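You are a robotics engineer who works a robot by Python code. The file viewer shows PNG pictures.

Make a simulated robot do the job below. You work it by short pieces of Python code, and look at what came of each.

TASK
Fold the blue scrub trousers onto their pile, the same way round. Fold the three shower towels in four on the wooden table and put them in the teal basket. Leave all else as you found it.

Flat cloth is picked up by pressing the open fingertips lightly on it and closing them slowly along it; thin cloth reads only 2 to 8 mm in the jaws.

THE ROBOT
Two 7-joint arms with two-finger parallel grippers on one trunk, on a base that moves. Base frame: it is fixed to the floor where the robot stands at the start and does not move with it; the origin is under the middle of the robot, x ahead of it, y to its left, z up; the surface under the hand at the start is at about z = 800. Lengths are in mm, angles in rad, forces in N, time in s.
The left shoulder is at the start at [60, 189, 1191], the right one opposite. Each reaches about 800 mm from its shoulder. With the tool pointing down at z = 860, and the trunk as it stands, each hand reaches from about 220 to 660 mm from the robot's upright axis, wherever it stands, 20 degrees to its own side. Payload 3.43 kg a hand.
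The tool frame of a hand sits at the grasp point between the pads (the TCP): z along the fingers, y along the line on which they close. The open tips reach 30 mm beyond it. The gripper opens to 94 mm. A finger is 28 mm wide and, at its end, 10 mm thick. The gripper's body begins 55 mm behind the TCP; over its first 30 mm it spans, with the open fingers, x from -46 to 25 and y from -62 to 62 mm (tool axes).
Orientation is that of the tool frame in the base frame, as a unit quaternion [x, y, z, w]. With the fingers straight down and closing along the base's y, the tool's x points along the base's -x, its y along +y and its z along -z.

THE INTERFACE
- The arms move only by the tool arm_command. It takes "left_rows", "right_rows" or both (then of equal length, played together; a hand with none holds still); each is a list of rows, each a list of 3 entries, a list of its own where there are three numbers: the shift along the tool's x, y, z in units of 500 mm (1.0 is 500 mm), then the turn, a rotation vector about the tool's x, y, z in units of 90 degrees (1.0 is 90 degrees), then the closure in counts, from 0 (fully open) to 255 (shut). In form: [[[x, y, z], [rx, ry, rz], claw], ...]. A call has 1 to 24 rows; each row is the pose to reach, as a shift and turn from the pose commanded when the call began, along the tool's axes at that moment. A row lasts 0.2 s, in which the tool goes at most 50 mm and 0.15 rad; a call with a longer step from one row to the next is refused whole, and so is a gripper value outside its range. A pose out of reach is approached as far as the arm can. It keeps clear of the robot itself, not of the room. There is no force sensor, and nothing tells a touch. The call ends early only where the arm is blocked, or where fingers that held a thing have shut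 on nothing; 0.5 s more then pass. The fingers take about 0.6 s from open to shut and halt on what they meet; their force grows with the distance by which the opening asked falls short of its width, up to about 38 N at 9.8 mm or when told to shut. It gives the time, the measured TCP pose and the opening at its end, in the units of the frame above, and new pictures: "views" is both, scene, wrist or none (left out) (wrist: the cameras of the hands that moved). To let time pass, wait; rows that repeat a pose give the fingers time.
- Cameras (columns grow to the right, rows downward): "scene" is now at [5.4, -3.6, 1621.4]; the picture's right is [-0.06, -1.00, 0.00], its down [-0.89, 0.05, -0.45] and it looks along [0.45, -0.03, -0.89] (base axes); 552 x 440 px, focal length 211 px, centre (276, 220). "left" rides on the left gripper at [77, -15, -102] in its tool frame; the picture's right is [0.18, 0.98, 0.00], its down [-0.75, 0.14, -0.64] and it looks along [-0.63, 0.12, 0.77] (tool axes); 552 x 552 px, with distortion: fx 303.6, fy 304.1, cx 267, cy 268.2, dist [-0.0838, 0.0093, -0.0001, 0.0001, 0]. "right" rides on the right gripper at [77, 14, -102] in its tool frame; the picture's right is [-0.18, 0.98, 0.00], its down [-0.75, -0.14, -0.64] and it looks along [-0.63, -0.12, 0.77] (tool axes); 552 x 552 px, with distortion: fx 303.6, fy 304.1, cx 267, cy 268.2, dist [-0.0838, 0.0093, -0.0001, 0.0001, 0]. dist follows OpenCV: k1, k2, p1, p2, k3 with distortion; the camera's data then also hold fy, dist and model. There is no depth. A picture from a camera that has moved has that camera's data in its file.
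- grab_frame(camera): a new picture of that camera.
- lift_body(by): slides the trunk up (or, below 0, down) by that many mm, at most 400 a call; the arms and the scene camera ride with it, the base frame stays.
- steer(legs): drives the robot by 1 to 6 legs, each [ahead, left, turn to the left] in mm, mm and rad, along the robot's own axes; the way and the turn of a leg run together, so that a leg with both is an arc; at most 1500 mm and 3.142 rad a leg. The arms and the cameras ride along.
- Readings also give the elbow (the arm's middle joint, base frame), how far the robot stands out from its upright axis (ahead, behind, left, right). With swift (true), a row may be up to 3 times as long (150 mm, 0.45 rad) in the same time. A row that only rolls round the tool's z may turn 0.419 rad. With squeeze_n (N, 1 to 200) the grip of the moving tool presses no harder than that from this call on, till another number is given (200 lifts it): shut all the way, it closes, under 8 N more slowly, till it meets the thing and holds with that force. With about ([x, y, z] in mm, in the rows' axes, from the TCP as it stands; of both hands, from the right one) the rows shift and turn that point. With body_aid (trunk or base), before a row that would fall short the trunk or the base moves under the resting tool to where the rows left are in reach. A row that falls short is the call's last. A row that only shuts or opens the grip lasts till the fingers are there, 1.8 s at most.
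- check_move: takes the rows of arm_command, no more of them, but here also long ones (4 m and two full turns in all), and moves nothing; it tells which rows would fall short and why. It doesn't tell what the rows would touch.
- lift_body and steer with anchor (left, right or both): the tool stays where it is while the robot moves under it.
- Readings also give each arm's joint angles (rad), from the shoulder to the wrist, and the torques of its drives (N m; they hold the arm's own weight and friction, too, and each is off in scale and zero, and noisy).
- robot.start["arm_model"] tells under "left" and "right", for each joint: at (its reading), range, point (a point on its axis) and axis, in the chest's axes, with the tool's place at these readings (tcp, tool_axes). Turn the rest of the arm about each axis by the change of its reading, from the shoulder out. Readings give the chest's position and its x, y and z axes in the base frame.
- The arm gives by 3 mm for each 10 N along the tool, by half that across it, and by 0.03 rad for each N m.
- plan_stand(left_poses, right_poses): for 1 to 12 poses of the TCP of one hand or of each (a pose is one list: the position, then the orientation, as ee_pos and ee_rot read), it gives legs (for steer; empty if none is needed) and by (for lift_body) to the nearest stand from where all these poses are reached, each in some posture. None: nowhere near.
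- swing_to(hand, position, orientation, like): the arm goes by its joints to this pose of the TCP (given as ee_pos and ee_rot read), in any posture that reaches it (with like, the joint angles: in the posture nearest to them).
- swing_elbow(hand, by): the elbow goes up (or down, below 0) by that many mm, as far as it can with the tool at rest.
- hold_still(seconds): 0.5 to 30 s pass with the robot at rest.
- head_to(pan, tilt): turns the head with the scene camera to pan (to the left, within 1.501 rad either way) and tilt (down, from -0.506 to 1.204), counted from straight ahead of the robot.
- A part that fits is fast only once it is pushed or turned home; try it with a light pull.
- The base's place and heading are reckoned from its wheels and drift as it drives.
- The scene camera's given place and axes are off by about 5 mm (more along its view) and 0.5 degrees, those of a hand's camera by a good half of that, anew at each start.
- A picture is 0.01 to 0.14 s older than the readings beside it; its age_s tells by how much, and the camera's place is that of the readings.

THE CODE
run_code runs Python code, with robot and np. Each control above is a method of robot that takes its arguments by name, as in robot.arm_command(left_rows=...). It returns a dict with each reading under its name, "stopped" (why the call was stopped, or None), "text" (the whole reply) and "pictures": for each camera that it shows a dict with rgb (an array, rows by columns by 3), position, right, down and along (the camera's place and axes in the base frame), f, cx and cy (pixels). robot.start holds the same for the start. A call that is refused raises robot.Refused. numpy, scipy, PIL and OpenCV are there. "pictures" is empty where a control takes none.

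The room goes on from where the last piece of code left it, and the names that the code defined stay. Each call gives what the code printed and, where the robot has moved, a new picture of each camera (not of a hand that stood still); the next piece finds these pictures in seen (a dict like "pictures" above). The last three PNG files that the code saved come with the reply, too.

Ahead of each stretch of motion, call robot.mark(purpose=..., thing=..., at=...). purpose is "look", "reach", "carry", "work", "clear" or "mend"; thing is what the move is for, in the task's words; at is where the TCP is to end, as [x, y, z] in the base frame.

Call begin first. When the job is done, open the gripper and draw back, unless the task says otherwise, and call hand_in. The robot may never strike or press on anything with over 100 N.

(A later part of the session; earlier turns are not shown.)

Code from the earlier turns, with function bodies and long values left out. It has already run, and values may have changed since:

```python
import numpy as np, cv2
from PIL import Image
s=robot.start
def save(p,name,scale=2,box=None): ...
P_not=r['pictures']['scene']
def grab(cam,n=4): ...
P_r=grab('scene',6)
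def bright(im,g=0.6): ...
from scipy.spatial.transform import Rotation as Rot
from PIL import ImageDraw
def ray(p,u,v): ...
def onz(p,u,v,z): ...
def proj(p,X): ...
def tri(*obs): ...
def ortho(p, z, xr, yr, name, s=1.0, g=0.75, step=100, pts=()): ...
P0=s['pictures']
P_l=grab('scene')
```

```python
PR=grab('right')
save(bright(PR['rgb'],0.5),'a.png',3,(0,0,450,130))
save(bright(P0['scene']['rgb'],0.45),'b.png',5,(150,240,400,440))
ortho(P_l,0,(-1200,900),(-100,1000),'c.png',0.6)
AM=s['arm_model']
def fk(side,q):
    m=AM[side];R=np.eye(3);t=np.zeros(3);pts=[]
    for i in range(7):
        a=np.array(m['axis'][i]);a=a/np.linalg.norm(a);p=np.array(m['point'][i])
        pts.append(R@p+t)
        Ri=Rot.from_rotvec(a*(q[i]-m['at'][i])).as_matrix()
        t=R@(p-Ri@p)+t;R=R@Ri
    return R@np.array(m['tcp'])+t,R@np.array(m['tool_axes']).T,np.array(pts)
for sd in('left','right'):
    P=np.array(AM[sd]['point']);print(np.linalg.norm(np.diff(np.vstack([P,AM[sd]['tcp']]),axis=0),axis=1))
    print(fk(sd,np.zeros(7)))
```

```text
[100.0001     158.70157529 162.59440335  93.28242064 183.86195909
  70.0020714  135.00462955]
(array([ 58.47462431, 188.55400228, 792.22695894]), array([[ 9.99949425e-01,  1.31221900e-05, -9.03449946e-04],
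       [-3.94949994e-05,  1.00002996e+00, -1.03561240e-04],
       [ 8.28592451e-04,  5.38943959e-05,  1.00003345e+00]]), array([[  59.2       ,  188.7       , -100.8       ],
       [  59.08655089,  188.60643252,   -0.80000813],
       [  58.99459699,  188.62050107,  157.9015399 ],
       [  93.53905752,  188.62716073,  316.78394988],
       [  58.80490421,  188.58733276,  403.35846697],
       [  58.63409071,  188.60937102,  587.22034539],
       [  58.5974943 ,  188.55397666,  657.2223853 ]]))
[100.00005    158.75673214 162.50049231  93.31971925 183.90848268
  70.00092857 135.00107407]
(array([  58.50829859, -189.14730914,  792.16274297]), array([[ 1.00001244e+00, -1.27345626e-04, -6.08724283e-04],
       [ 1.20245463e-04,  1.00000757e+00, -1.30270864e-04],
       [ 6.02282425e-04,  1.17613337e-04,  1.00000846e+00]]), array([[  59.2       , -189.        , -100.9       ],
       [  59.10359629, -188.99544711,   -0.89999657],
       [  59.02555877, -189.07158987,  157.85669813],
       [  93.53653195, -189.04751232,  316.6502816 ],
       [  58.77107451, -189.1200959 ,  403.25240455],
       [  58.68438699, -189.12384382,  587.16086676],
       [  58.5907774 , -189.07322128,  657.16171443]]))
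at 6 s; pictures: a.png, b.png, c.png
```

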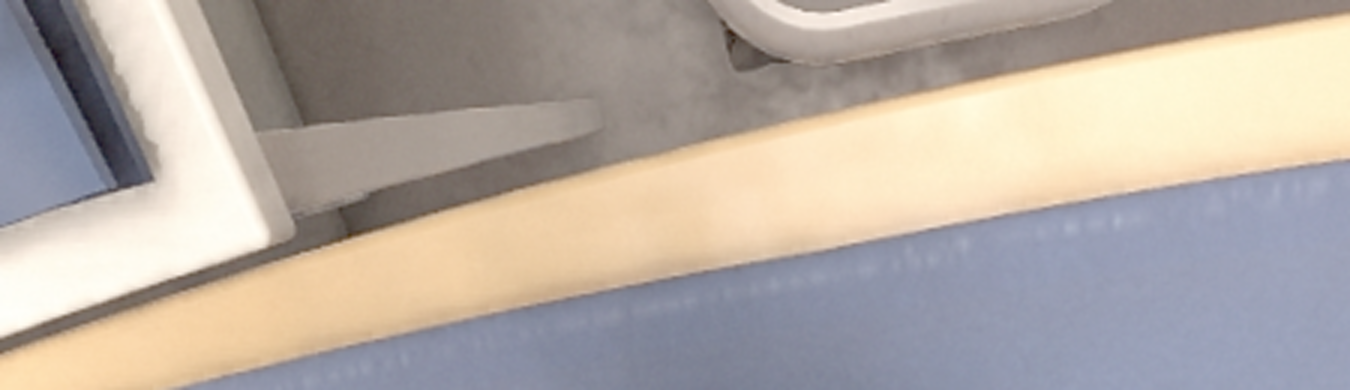

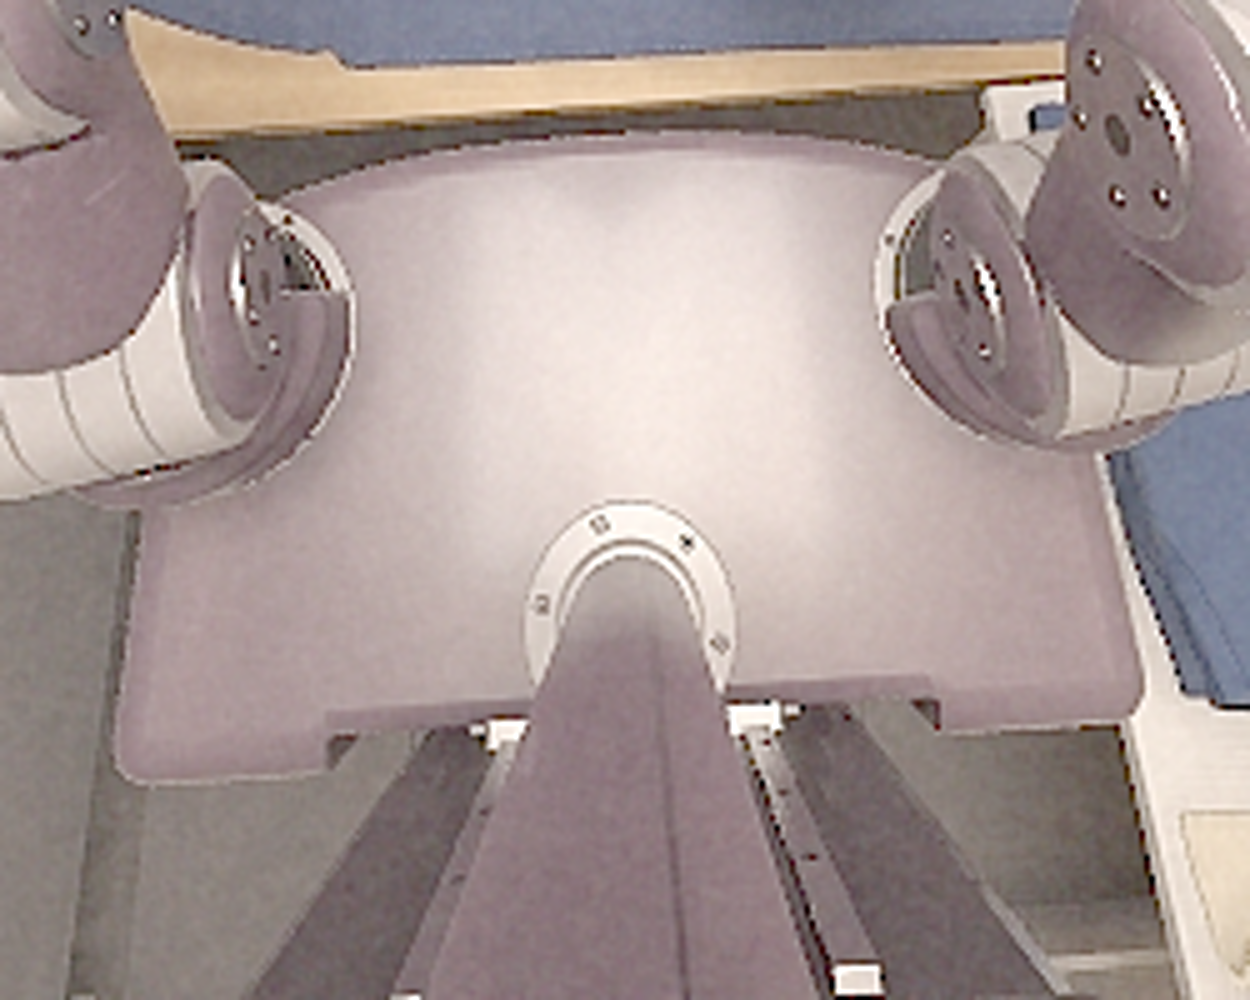

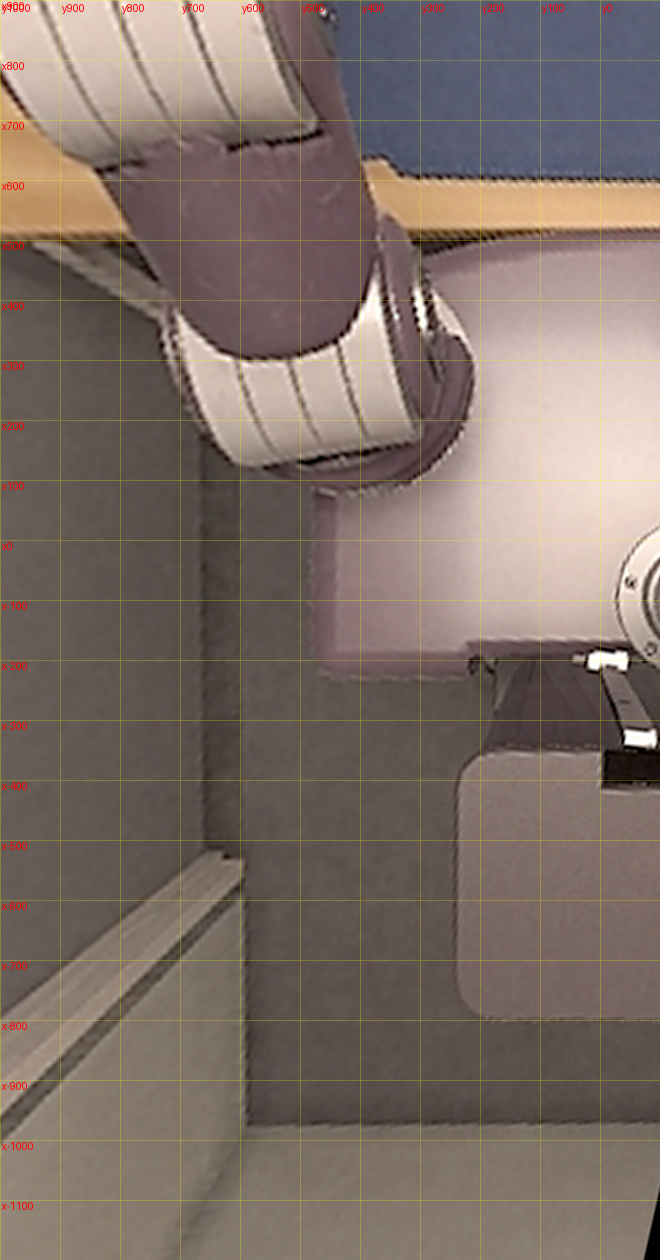

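```python
from scipy.optimize import least_squares
from scipy.spatial.transform import Slerp
DOWN=Rot.from_quat([0,1,0,0])
def ori(yaw=0,tilt=0,roll=0):
    # degrees. yaw about world z (0: closing along y, camera on -x side); tilt>0: fingers point forward (away from camera side); roll>0: fingers point left
    return Rot.from_euler('z',yaw,degrees=True)*Rot.from_euler('y',-tilt,degrees=True)*Rot.from_euler('x',roll,degrees=True)*DOWN
print(ori(0,30).as_matrix().round(2), ori(0,0,20).as_matrix().round(2))
def fk2(side,q):
    m=AM[side];R=np.eye(3);t=np.zeros(3);pts=[]
    for i in range(7):
        a=AX[side][i];p=PT[side][i];pts.append(R@p+t)
        th=q[i]-m['at'][i];K=KK[side][i]
        Ri=np.eye(3)+np.sin(th)*K+(1-np.cos(th))*K@K
        t=R@(p-Ri@p)+t;R=R@Ri
    return R@np.array(m['tcp'])+t,R@np.array(m['tool_axes']).T,np.array(pts)
AX={sd:[np.array(a)/np.linalg.norm(a) for a in AM[sd]['axis']] for sd in AM}
PT={sd:np.array(AM[sd]['point']) for sd in AM}
KK={sd:[np.array([[0,-a[2],a[1]],[a[2],0,-a[0]],[-a[1],a[0],0]]) for a in AX[sd]] for sd in AM}
def ik(side,pos,R,base=(0,0,0),cz=1191.7,q0=None,mg=0.04):
    Rb=Rot.from_euler('z',base[2]).as_matrix();o=np.array([base[0],base[1],cz])
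    p=Rb.T@(np.array(pos,float)-o);Rt=Rb.T@R.as_matrix()
    rg=np.array(AM[side]['range']);lo=rg[:,0]+mg;hi=rg[:,1]-mg
    if q0 is None:
        q0=np.array(AM[side]['at']);d=p-PT[side][1];a=np.arctan2(d[1],d[0]);q0[0]=a if side=='left' else a
        if side=='right': q0[0]=-a
    q0=np.clip(q0,lo+1e-3,hi-1e-3)
    def f(q):
        t,Rr,_=fk2(side,q);E=Rr@Rt.T
        return np.r_[t-p,200*(Rr-Rt).ravel(),0.3*(q-q0)]
    r=least_squares(f,q0,bounds=(lo,hi),max_nfev=60)
    t,Rr,pts=fk2(side,r.x)
    return r.x,float(np.linalg.norm(t-p)+200*np.linalg.norm(Rr-Rt)/1.414),pts@Rb.T+o
import time;t0=time.time()
for bx in(150,200,250):
  for cz in(1191,1150):
    for tl in(20,30,40):
        o=[]
        for sd,p,R in(('left',(815,370,832),ori(0,tl)),('right',(825,-505,832),ori(-20,tl)),('left',(345,370,840),ori(0,-10)),('right',(295,-505,840),ori(0,-10))):
            q,e,_=ik(sd,p,R,(bx,-20,0),cz);o.append(round(e,1))
        print(bx,cz,tl,o)
print(time.time()-t0)
```

```text
[[-0.87  0.    0.5 ]
 [ 0.    1.    0.  ]
 [-0.5   0.   -0.87]] [[-1.    0.    0.  ]
 [ 0.    0.94  0.34]
 [ 0.    0.34 -0.94]]
150 1191 20 [2.0, 43.7, 0.0, 0.0]
150 1191 30 [0.0, 16.0, 0.0, 0.0]
150 1191 40 [0.0, 0.2, 0.0, 0.0]
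150 1150 20 [0.0, 33.4, 0.0, 0.0]
150 1150 30 [0.0, 4.2, 0.0, 0.0]
150 1150 40 [0.0, 0.0, 0.0, 0.0]
200 1191 20 [0.0, 0.0, 0.0, 0.0]
200 1191 30 [0.0, 0.0, 0.0, 0.0]
200 1191 40 [0.0, 0.0, 0.0, 0.0]
200 1150 20 [0.0, 0.0, 0.0, 0.0]
200 1150 30 [0.0, 2.2, 0.0, 0.0]
200 1150 40 [0.0, 0.0, 0.0, 0.0]
250 1191 20 [0.0, 0.0, 0.0, 0.0]
250 1191 30 [0.0, 0.0, 0.0, 0.0]
250 1191 40 [0.0, 0.0, 0.0, 0.0]
250 1150 20 [0.0, 0.0, 0.0, 0.0]
250 1150 30 [0.0, 0.0, 0.0, 0.0]
250 1150 40 [0.0, 0.0, 0.0, 0.0]
2.523277521133423
at 6 s; pictures: none, as the robot has not moved
```

```python
from scipy.interpolate import PchipInterpolator, CubicSpline
ST={'last':None}
CMD={}
def cnt(w): return int(round(np.clip((94-w)/94*255,0,255)))
def sync(r,sides=('left','right')):
    ST['last']=r
    for sd in sides:
        g=CMD[sd][2] if sd in CMD else 94
        CMD[sd]=[np.array(r[sd+'_ee_pos'],float),Rot.from_quat(r[sd+'_ee_rot']),g]
def show(r=None):
    r=r or ST['last']
    print('t',r['time'],'stopped',r['stopped'],'base',r['robot x, y, heading'],'cz',r['chest position'][2])
    for sd in('left','right'):
        e=(Rot.from_quat(r[sd+'_ee_rot'])*CMD[sd][1].inv()).as_rotvec()
        print(' ',sd,r[sd+'_ee_pos'],'d',(np.array(r[sd+'_ee_pos'])-CMD[sd][0]).round(1),'drot',e.round(3),'w',r[sd+'_grip_width'],'q',r[sd+'_joint angles'],'tq',r[sd+'_joint torques'])
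def build(L=None,R=None,v=40,w=0.13,smooth=True,ease=True):
    # L,R: equal-length lists of waypoints (pos,rot,width); None keeps the previous value
    W={}
    for sd,wp in(('left',L),('right',R)):
        if wp is None: continue
        seq=[list(CMD[sd])]
        for x in wp:
            x=list(x)+[None]*(3-len(x))
            seq.append([np.array(x[0],float) if x[0] is not None else seq[-1][0],x[1] if x[1] is not None else seq[-1][1],x[2] if x[2] is not None else seq[-1][2]])
        W[sd]=seq
    n=len(next(iter(W.values())))
    T=[0]
    for i in range(1,n):
        T.append(T[-1]+max(0.3,max(max(np.linalg.norm(q[i][0]-q[i-1][0])/v,(q[i][1]*q[i-1][1].inv()).magnitude()/w) for q in W.values())))
    T=np.array(T);N=max(1,int(np.ceil(T[-1])))
    while True:
        u=np.arange(N+1)/N
        if ease and N>=4:
            sp=np.ones(N);sp[0]=0.6;sp[-1]=0.45;sp[-2]=0.85;u=np.r_[0,np.cumsum(sp)]/sp.sum()
        ts=np.clip(u*T[-1],0,T[-1]);out={};ok=True
        for sd,q in W.items():
            P=np.array([a[0] for a in q])
            ps=PchipInterpolator(T,P)(ts) if smooth and n>2 else np.stack([np.interp(ts,T,P[:,k]) for k in range(3)],1)
            rs=Slerp(T,Rot.concatenate([a[1] for a in q]))(ts);gs=np.interp(ts,T,[a[2] for a in q])
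            if np.linalg.norm(np.diff(ps,axis=0),axis=1).max()>min(48.5,v*1.2) or (rs[1:]*rs[:-1].inv()).magnitude().max()>0.146: ok=False
            out[sd]=[(ps[i],rs[i],gs[i]) for i in range(1,N+1)]
        if ok: return out
        N+=1
def torows(sd,seq):
    p0,R0,_=CMD[sd]
    return [[(R0.inv().apply(p-p0)/500).tolist(),((R0.inv()*R).as_rotvec()/(np.pi/2)).tolist(),cnt(g)] for p,R,g in seq]
def play(out,**kw):
    N=len(next(iter(out.values())));k=int(np.ceil(N/24));m=int(np.ceil(N/k))
    for i in range(0,N,m):
        a={sd+'_rows':torows(sd,q[i:i+m]) for sd,q in out.items()}
        r=robot.arm_command(**a,**kw);ST['last']=r
        for sd,q in out.items(): CMD[sd]=list(q[i:i+m][-1])
        if r['stopped']:
            print('STOPPED',r['stopped']);show(r);sync(r,tuple(out));return r
    return r
def chk(out):
    N=len(next(iter(out.values())));idx=np.unique(np.linspace(0,N-1,min(N,24)).round().astype(int))
    r=robot.check_move(**{sd+'_rows':torows(sd,[q[i] for i in idx]) for sd,q in out.items()})
    return r['text']
def move(L=None,R=None,v=40,w=0.13,smooth=True,ease=True,**kw):
    return play(build(L,R,v,w,smooth,ease),**kw)
def grip(L=None,R=None,n=6,hold=1,**kw):
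    out={}
    for sd,g in(('left',L),('right',R)):
        if g is None: continue
        p,Rr,g0=CMD[sd];out[sd]=[(p,Rr,g0+(g-g0)*min(1,(i+1)/n)) for i in range(n+hold)]
    return play(out,**kw)
def base(): return np.array(ST['last']['robot x, y, heading'])
def leg_to(x,y,h,b=None):
    b=base() if b is None else np.array(b,float)
    dh=h-b[2];d=Rot.from_euler('z',-b[2]).apply([x-b[0],y-b[1],0])[:2]
    if abs(dh)>1e-4:
        A=np.array([[np.sin(dh),-(1-np.cos(dh))],[1-np.cos(dh),np.sin(dh)]])/dh
        d=np.linalg.solve(A,d)
    return [float(d[0]),float(d[1]),float(dh)]
def drive(*poses,**kw):
    b=base();legs=[]
    for p in poses: legs.append(leg_to(*p,b=b));b=np.array(p,float)
    r=robot.steer(legs=legs,**kw);sync(r);return r
def lift(by,**kw):
    r=robot.lift_body(by=float(by),**kw);sync(r);return r
def head(pan,tilt):
    r=robot.head_to(pan=pan,tilt=tilt);ST['last']=r;return r
robot.mark(purpose="reach",thing="blue scrub trousers",at=[815,370,900])
sync(head(0,1.1))
r=drive((220,-10,0));show()
P1=grab('scene');ortho(P1,800,(200,950),(-700,700),'a.png',1.0)
```

```text
t 10.5 stopped None base [215.6, -15.1, -0.003] cz 1191.7
  left [694.8, 251.2, 1036.6] d [0. 0. 0.] drot [0. 0. 0.] w 94.0 q [0.175, 0.511, 0.274, 1.613, -0.003, 0.737, -0.178] tq [0.09, -13.8, -9.65, -3.94, -0.17, 0.02, 0.02]
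  right [535.1, -158.3, 1013.5] d [0. 0. 0.] drot [0. 0. 0.] w 94.0 q [-0.161, 0.141, 0.438, 2.224, 0.003, 0.335, 0.154] tq [0.41, -6.87, -5.87, -3.44, 0.01, -0.03, 0.04]
at 10 s; pictures: scene, right, left, a.png
```

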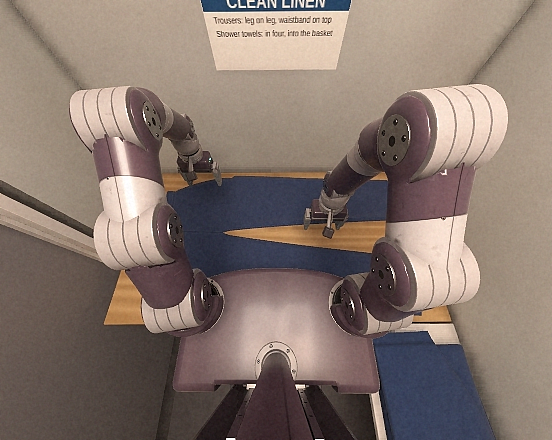

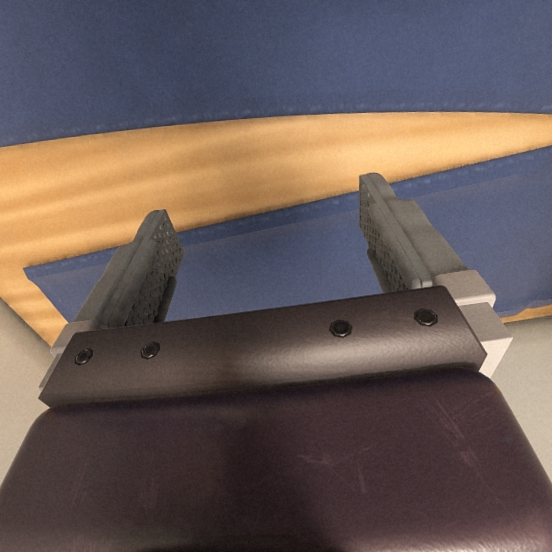

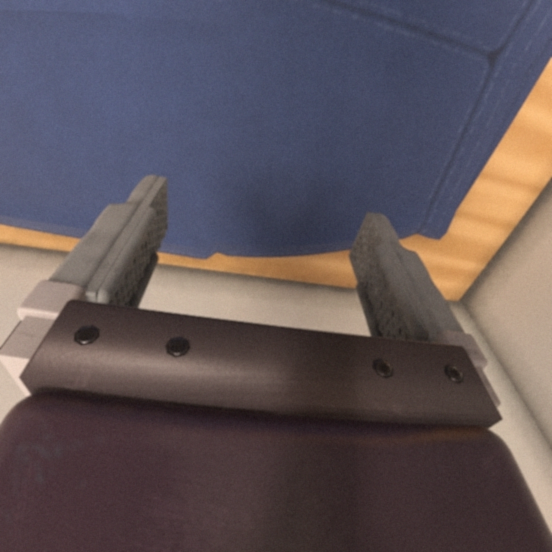

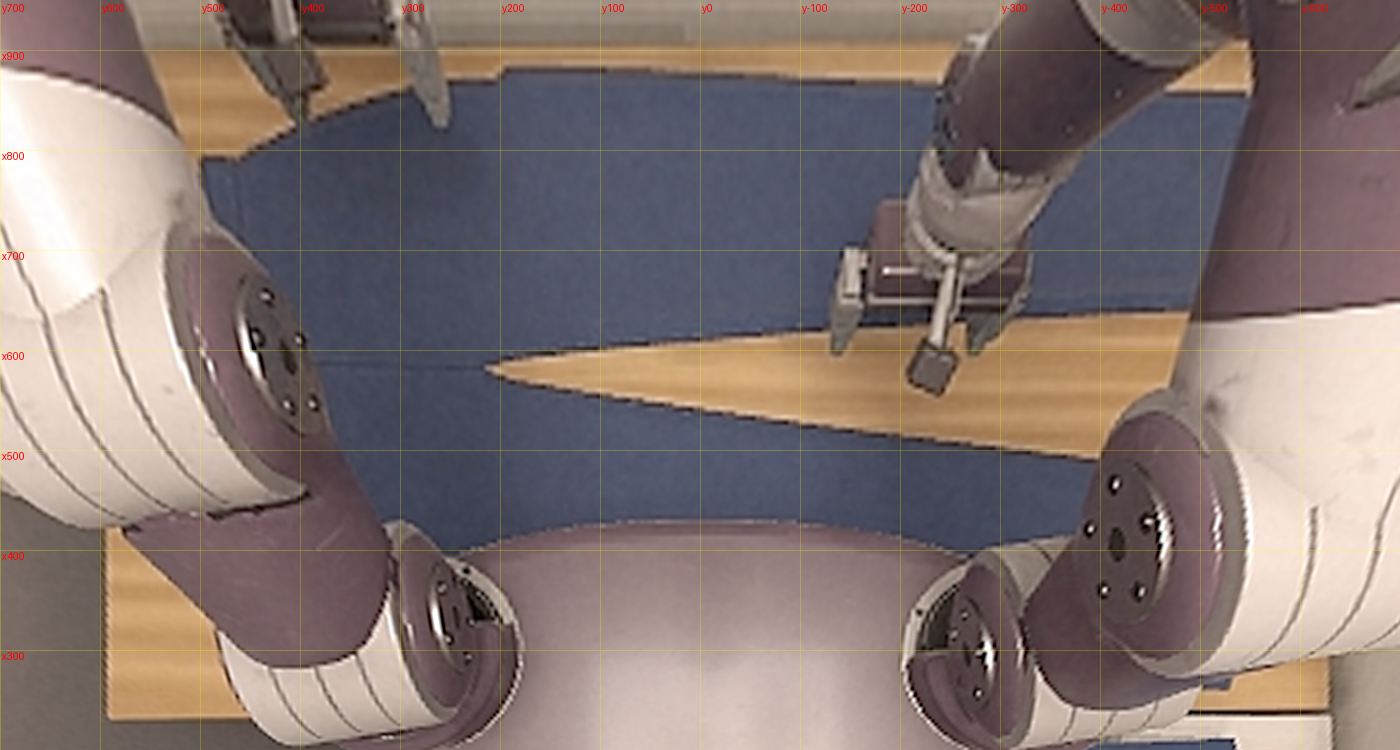

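```python
PL1=grab('left');PR1=grab('right')
ortho(PL1,800,(450,950),(-100,700),'a.png',1.6)
ortho(PR1,800,(350,950),(-700,100),'b.png',1.6)
ortho(P1,820,(-150,350),(-700,-200),'c.png',2,g=0.5)
```

```text
at 10 s; pictures: a.png, b.png, c.png
```

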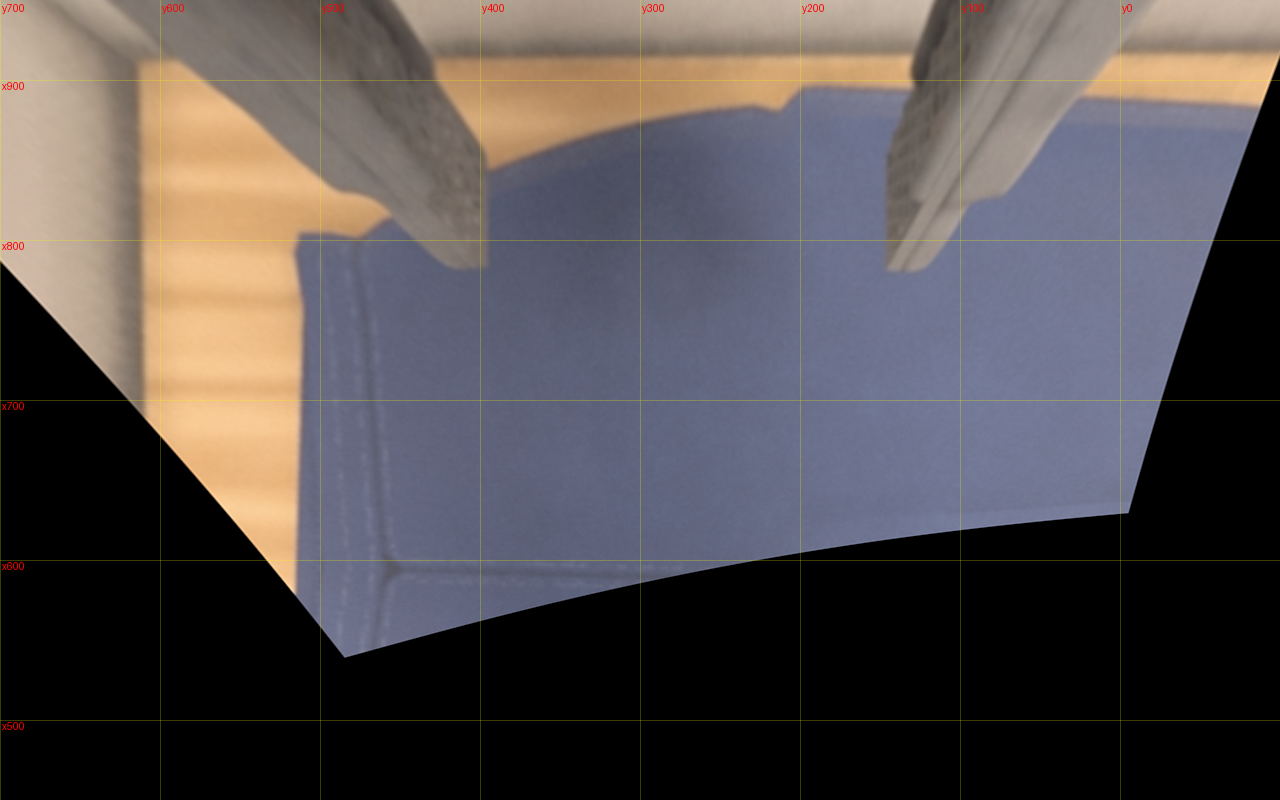

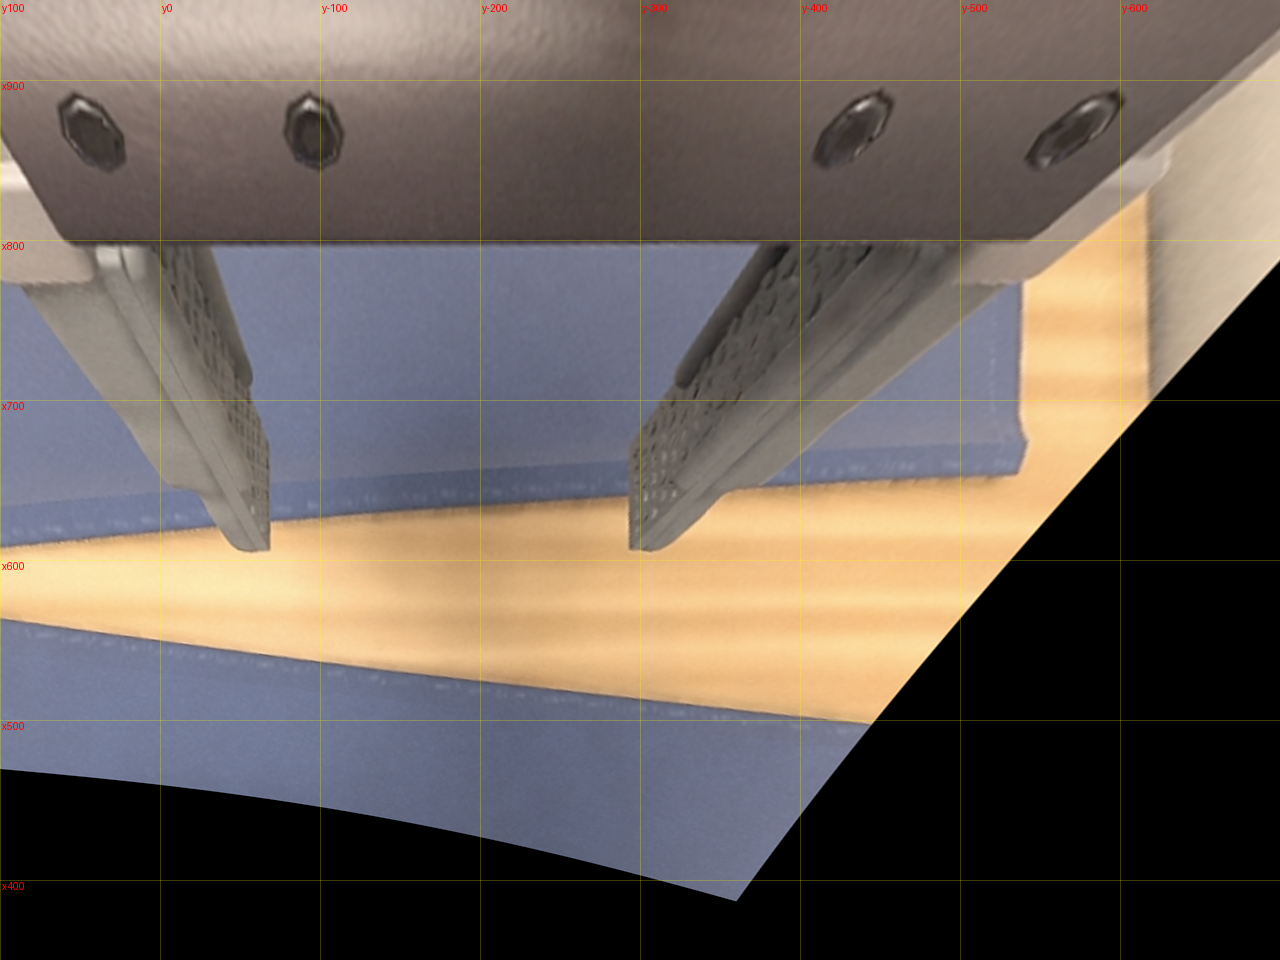

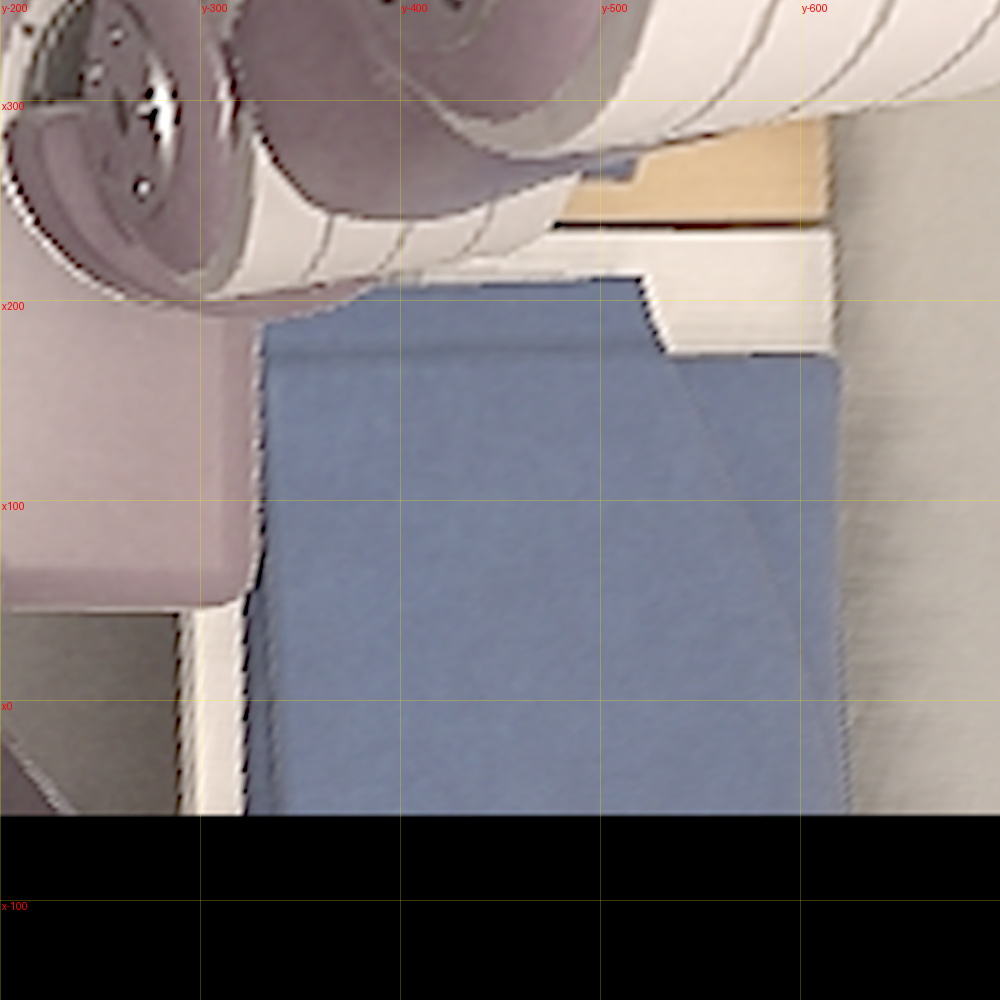

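```python
def tp(p,R): return np.array(p,float)-30*R.apply([0,0,1])
def WP(p,R,g=None): return (tp(p,R),R,g)
def tip(sd): return CMD[sd][0]+30*CMD[sd][1].apply([0,0,1])
RL=ori(15,15);RR=ori(-12,24)
gl=np.array([833,370,0]);gr=np.array([843,-500,0])
o=build(L=[WP(gl+[-25,-15,900],RL,66),WP(gl+[0,0,825],RL,62)],R=[WP(gr+[-35,25,900],RR,66),WP(gr+[0,0,825],RR,62)])
print(chk(o))
o2={'left':[WP(gl+[0,0,798],RL,62)],'right':[WP(gr+[0,0,798],RR,62)]}
print(chk(o2))
```

```text
every row is in reach
every row is in reach
at 10 s; pictures: scene
```

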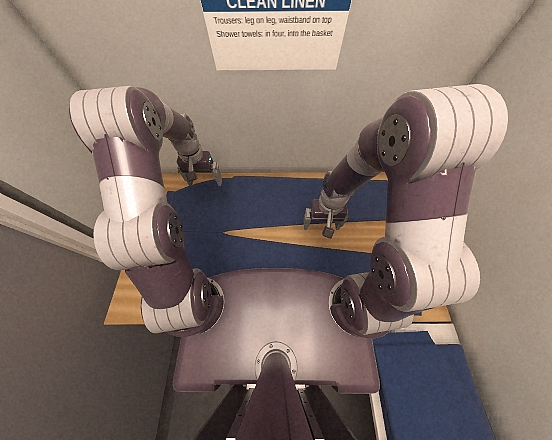

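```python
robot.mark(purpose="reach",thing="blue scrub trousers",at=tp(gl+[0,0,800],RL).tolist())
r=play(o);show()
PL=grab('left',2);PR=grab('right',2)
ortho(PL,800,(700,950),(200,560),'a.png',2.5,step=50,pts=[gl])
ortho(PR,800,(700,950),(-660,-300),'b.png',2.5,step=50,pts=[gr])
```

```text
t 14.0 stopped None base [215.7, -15.1, -0.003] cz 1191.8
  left [824.9, 367.8, 854.8] d [-0.6 -0.2  0.8] drot [-0.    -0.001  0.003] w 61.0 q [0.342, 1.272, 0.18, 0.916, 0.044, 0.51, -0.112] tq [0.15, -19.29, -10.53, -4.1, -0.16, -0.41, -0.03]
  right [830.7, -497.9, 853.6] d [-0.4 -0.4  1.2] drot [-0.001 -0.002  0.002] w 61.0 q [0.536, 1.431, 0.098, 0.73, 0.278, 0.497, -0.548] tq [0.44, -17.76, -9.73, -5.84, 0.13, -0.5, 0.08]
at 14 s; pictures: scene, right, left, a.png, b.png
```

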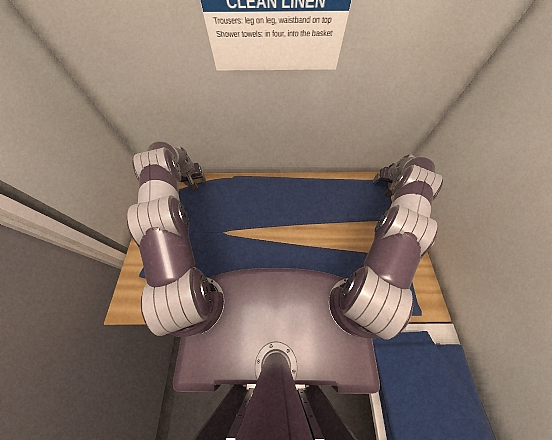

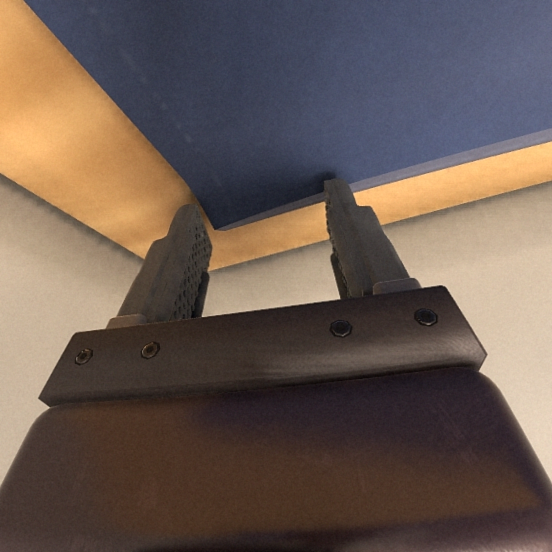

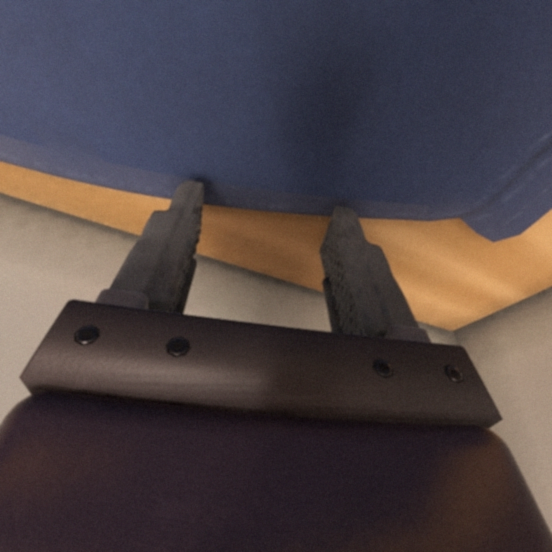

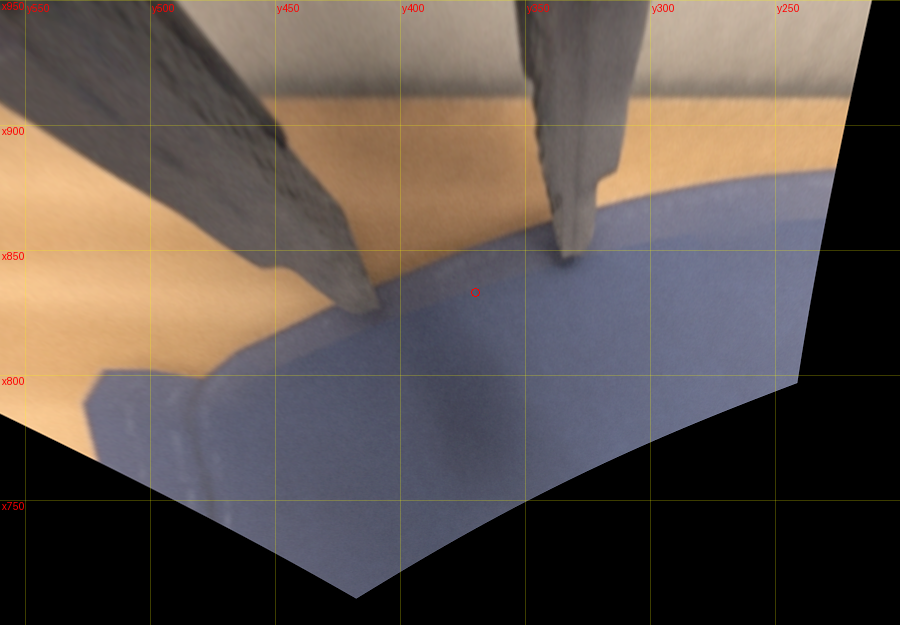

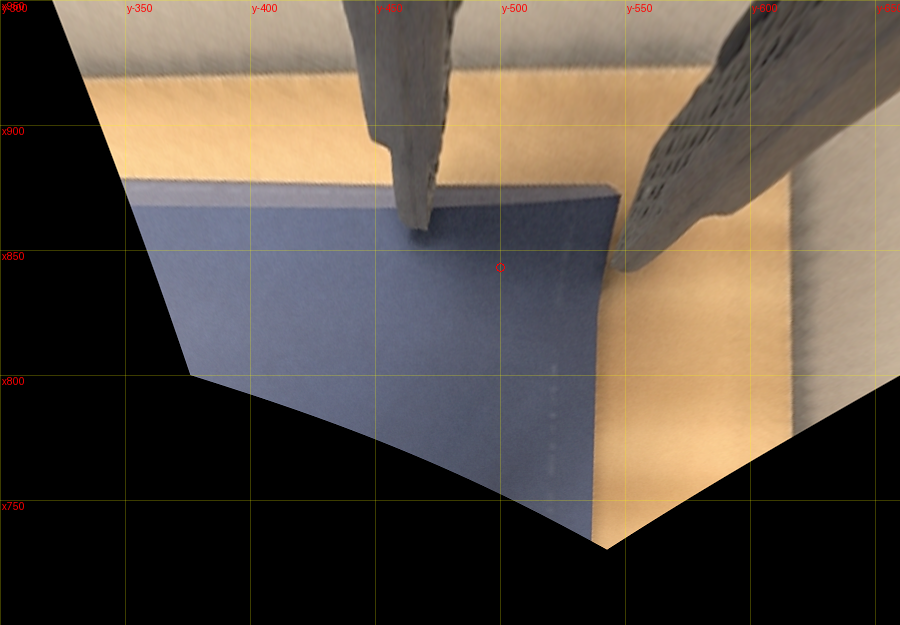

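```python
gl=np.array([829,369,0]);gr=np.array([845,-494,0])
r=move(L=[WP(gl+[0,0,802],RL)],R=[WP(gr+[0,0,803],RR)],v=12);show()
```

```text
t 14.8 stopped None base [215.7, -15.1, -0.003] cz 1192.2
  left [821.6, 367.0, 835.5] d [0.1 0.  4.5] drot [ 0.003 -0.007  0.002] w 61.0 q [0.342, 1.318, 0.185, 0.892, 0.042, 0.478, -0.113] tq [-0.54, -13.44, -6.99, -1.84, -0.05, 0.47, 0.06]
  right [833.1, -493.0, 835.7] d [ 0.  -1.5  5.3] drot [-0.004 -0.006  0.002] w 61.0 q [0.524, 1.501, 0.08, 0.675, 0.269, 0.492, -0.529] tq [-0.63, -12.14, -6.0, -3.39, 0.05, 0.29, 0.12]
at 15 s; pictures: scene, right, left
```

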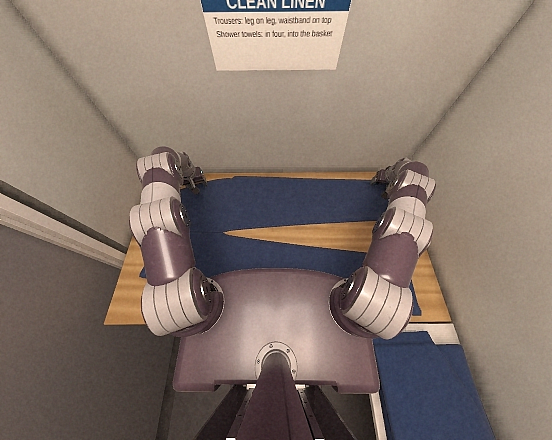

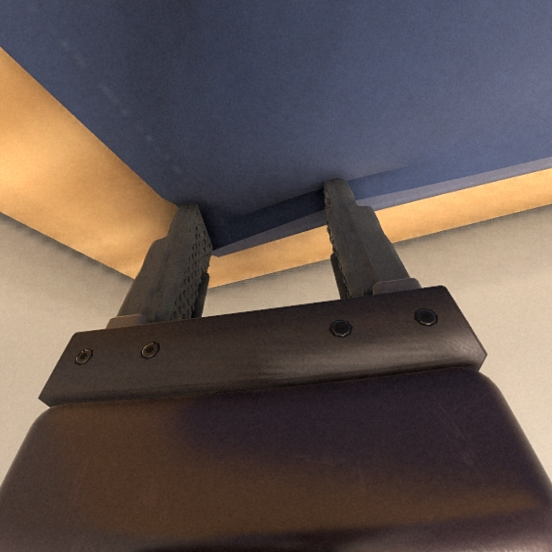

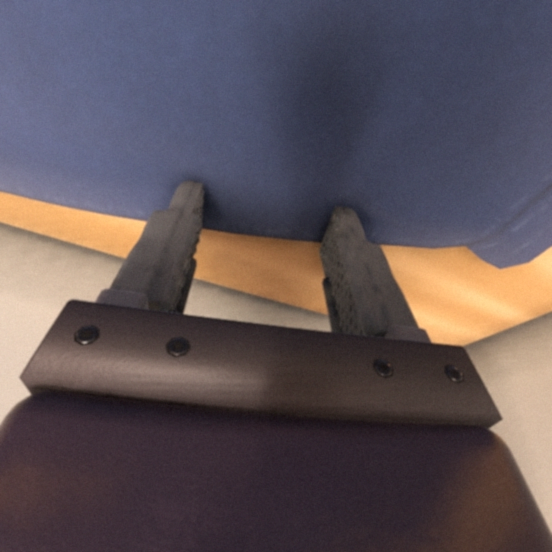

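```python
def pinch(sides,shift=None,n=8,dz=1.5,end=0,**kw):
    out={}
    for sd in sides:
        p,Rr,g0=CMD[sd];sh=np.zeros(3) if not shift or sd not in shift else np.array(shift[sd],float)
        out[sd]=[(p+(sh+[0,0,dz])*min(1,(i+1)/n),Rr,g0+(end-g0)*min(1,(i+1)/n)) for i in range(n+1)]
    return play(out,**kw)
r=pinch(('left','right'),{'left':-20*RL.apply([0,1,0]),'right':22*RR.apply([0,1,0])});show()
robot.mark(purpose="work",thing="blue scrub trousers",at=[350,370,850])
r=move(L=[WP(tip('left')+[-35,0,55],RL)],R=[WP(tip('right')+[-40,0,55],RR)],v=25);show()
```

```text
t 16.7 stopped None base [215.7, -15.1, -0.003] cz 1191.8
  left [826.3, 347.8, 835.6] d [-0.4  0.1  3.1] drot [ 0.002 -0.005  0.004] w 4.3 q [0.304, 1.307, 0.192, 0.902, 0.019, 0.473, -0.056] tq [0.28, -15.85, -8.75, -2.96, -0.23, -0.25, 0.05]
  right [838.0, -470.3, 835.7] d [ 0.4 -0.4  3.8] drot [-0.004 -0.006  0.004] w 3.6 q [0.485, 1.449, 0.117, 0.737, 0.264, 0.442, -0.497] tq [0.46, -14.45, -6.97, -3.83, 0.12, -0.14, 0.08]
t 17.8 stopped None base [215.7, -15.1, -0.003] cz 1191.8
  left [790.5, 346.9, 887.0] d [-1.2 -0.8 -0.5] drot [-0.    -0.001  0.003] w 4.1 q [0.325, 1.018, 0.304, 1.175, 0.042, 0.382, -0.098] tq [0.96, -17.58, -10.99, -4.54, -0.37, -0.43, 0.03]
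  right [797.2, -469.9, 887.4] d [-0.4  0.   0.5] drot [ 0.    -0.002  0.005] w 3.6 q [0.524, 1.094, 0.298, 1.042, 0.408, 0.328, -0.681] tq [1.27, -16.53, -10.14, -6.03, -0.05, -0.76, 0.11]
at 18 s; pictures: scene, right, left
```

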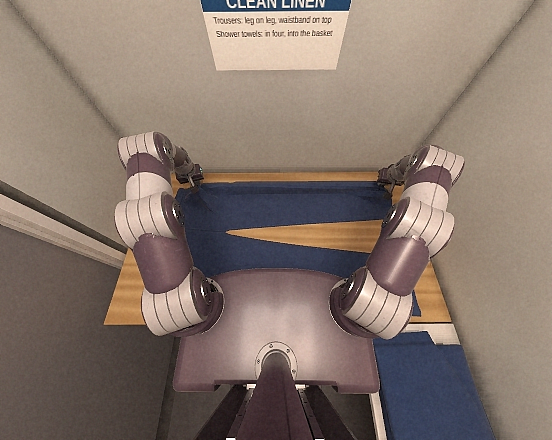

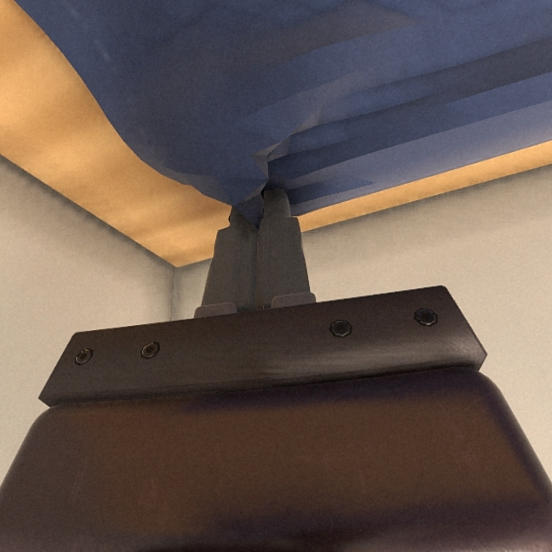

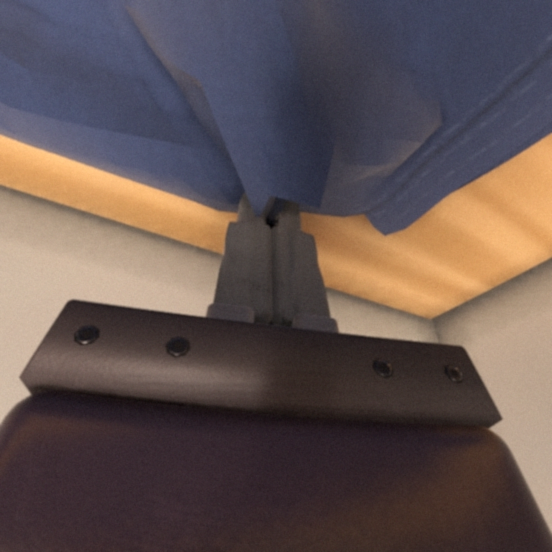

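```python
RL2=ori(10,-5);RR2=ori(-8,0)
Lw=[WP((700,353,965),ori(15,12)),WP((590,356,1030),ori(12,5)),WP((480,359,985),ori(10,0))]
Rw=[WP((700,-470,985),ori(-12,18)),WP((570,-467,1055),ori(-10,10)),WP((445,-464,1000),ori(-8,4))]
Lw2=[WP((385,361,880),RL2),WP((350,362,820),RL2)]
Rw2=[WP((338,-462,882),RR2),WP((300,-461,820),RR2)]
print(chk(build(L=Lw+Lw2,R=Rw+Rw2,v=35)))
o=build(L=Lw,R=Rw,v=35);t=chk(o);print(t)
if 'every row' in t:
    r=play(o);show();save(bright(grab('scene')['rgb']),'a.png',3,(100,130,470,350))
```

```text
every row is in reach
every row is in reach
t 21.3 stopped None base [215.7, -15.1, -0.003] cz 1191.9
  left [478.4, 358.4, 1014.8] d [-1.6 -0.6 -0.2] drot [-0.004 -0.004  0.004] w 4.1 q [0.735, 0.101, 0.529, 2.126, 0.014, 0.384, -0.571] tq [0.08, -8.98, -8.82, -4.01, -0.45, -0.41, -0.05]
  right [441.7, -462.6, 1029.4] d [-1.2  1.1 -0.5] drot [ 0.007 -0.003 -0.002] w 3.6 q [1.047, 0.127, 0.513, 2.009, 0.136, 0.457, -1.025] tq [0.98, -8.36, -7.82, -5.24, -0.24, -0.83, 0.06]
at 24 s; pictures: scene, right, left, a.png
```

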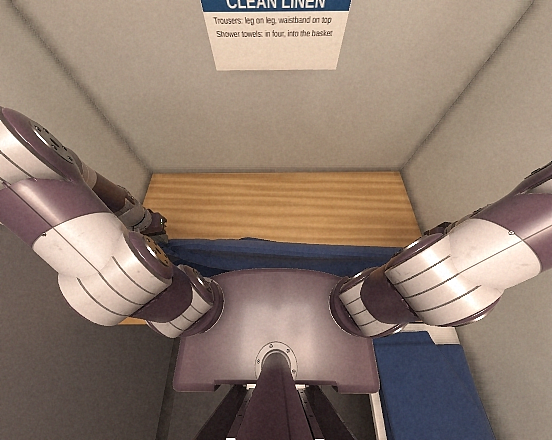

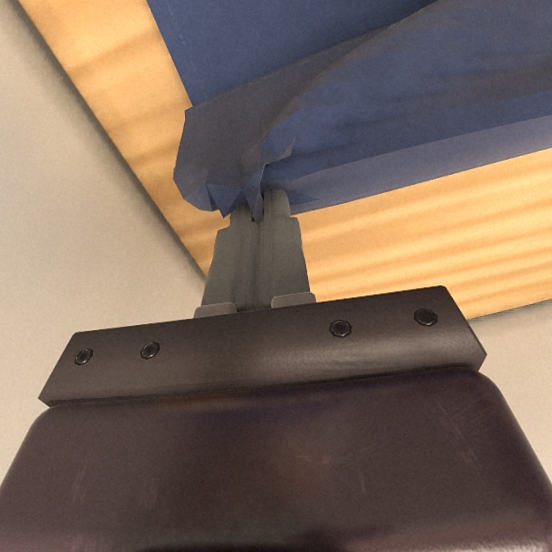

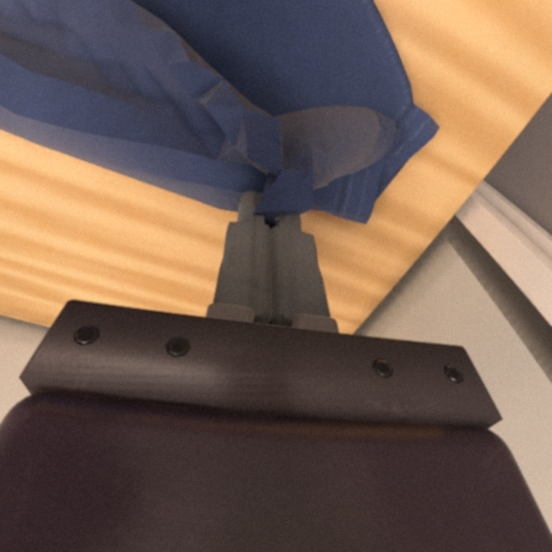

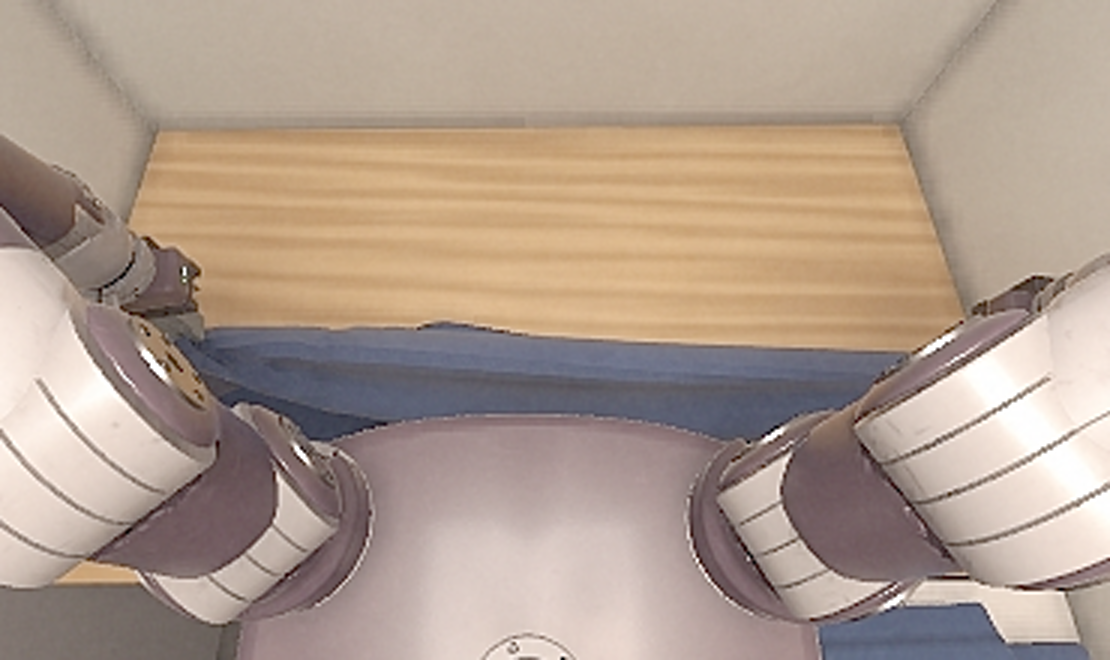

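```python
Lw2=[WP((385,364,885),RL2),WP((347,368,822),RL2)]
Rw2=[WP((338,-466,885),RR2),WP((298,-468,822),RR2)]
r=move(L=Lw2,R=Rw2,v=30);show()
PL=grab('left',2);PR=grab('right',2)
save(bright(grab('scene')['rgb']),'a.png',3,(100,130,470,350))
```

```text
t 25.9 stopped None base [215.7, -15.1, -0.003] cz 1188.5
  left [347.0, 364.5, 851.7] d [-2.6 -4.  -0.2] drot [-0.008 -0.002  0.004] w 4.3 q [1.14, 0.079, 1.407, 1.642, -0.759, 0.098, -0.204] tq [0.31, -10.08, -9.68, -3.64, -0.4, -0.36, -0.04]
  right [296.3, -465.7, 851.4] d [-1.7  2.3 -0.6] drot [ 0.008 -0.001 -0.   ] w 3.6 q [1.497, 0.654, 0.611, 1.97, -0.021, -0.087, -1.335] tq [0.1, -12.75, -8.05, -4.12, -0.02, -1.57, -0.03]
at 29 s; pictures: scene, right, left, a.png
```

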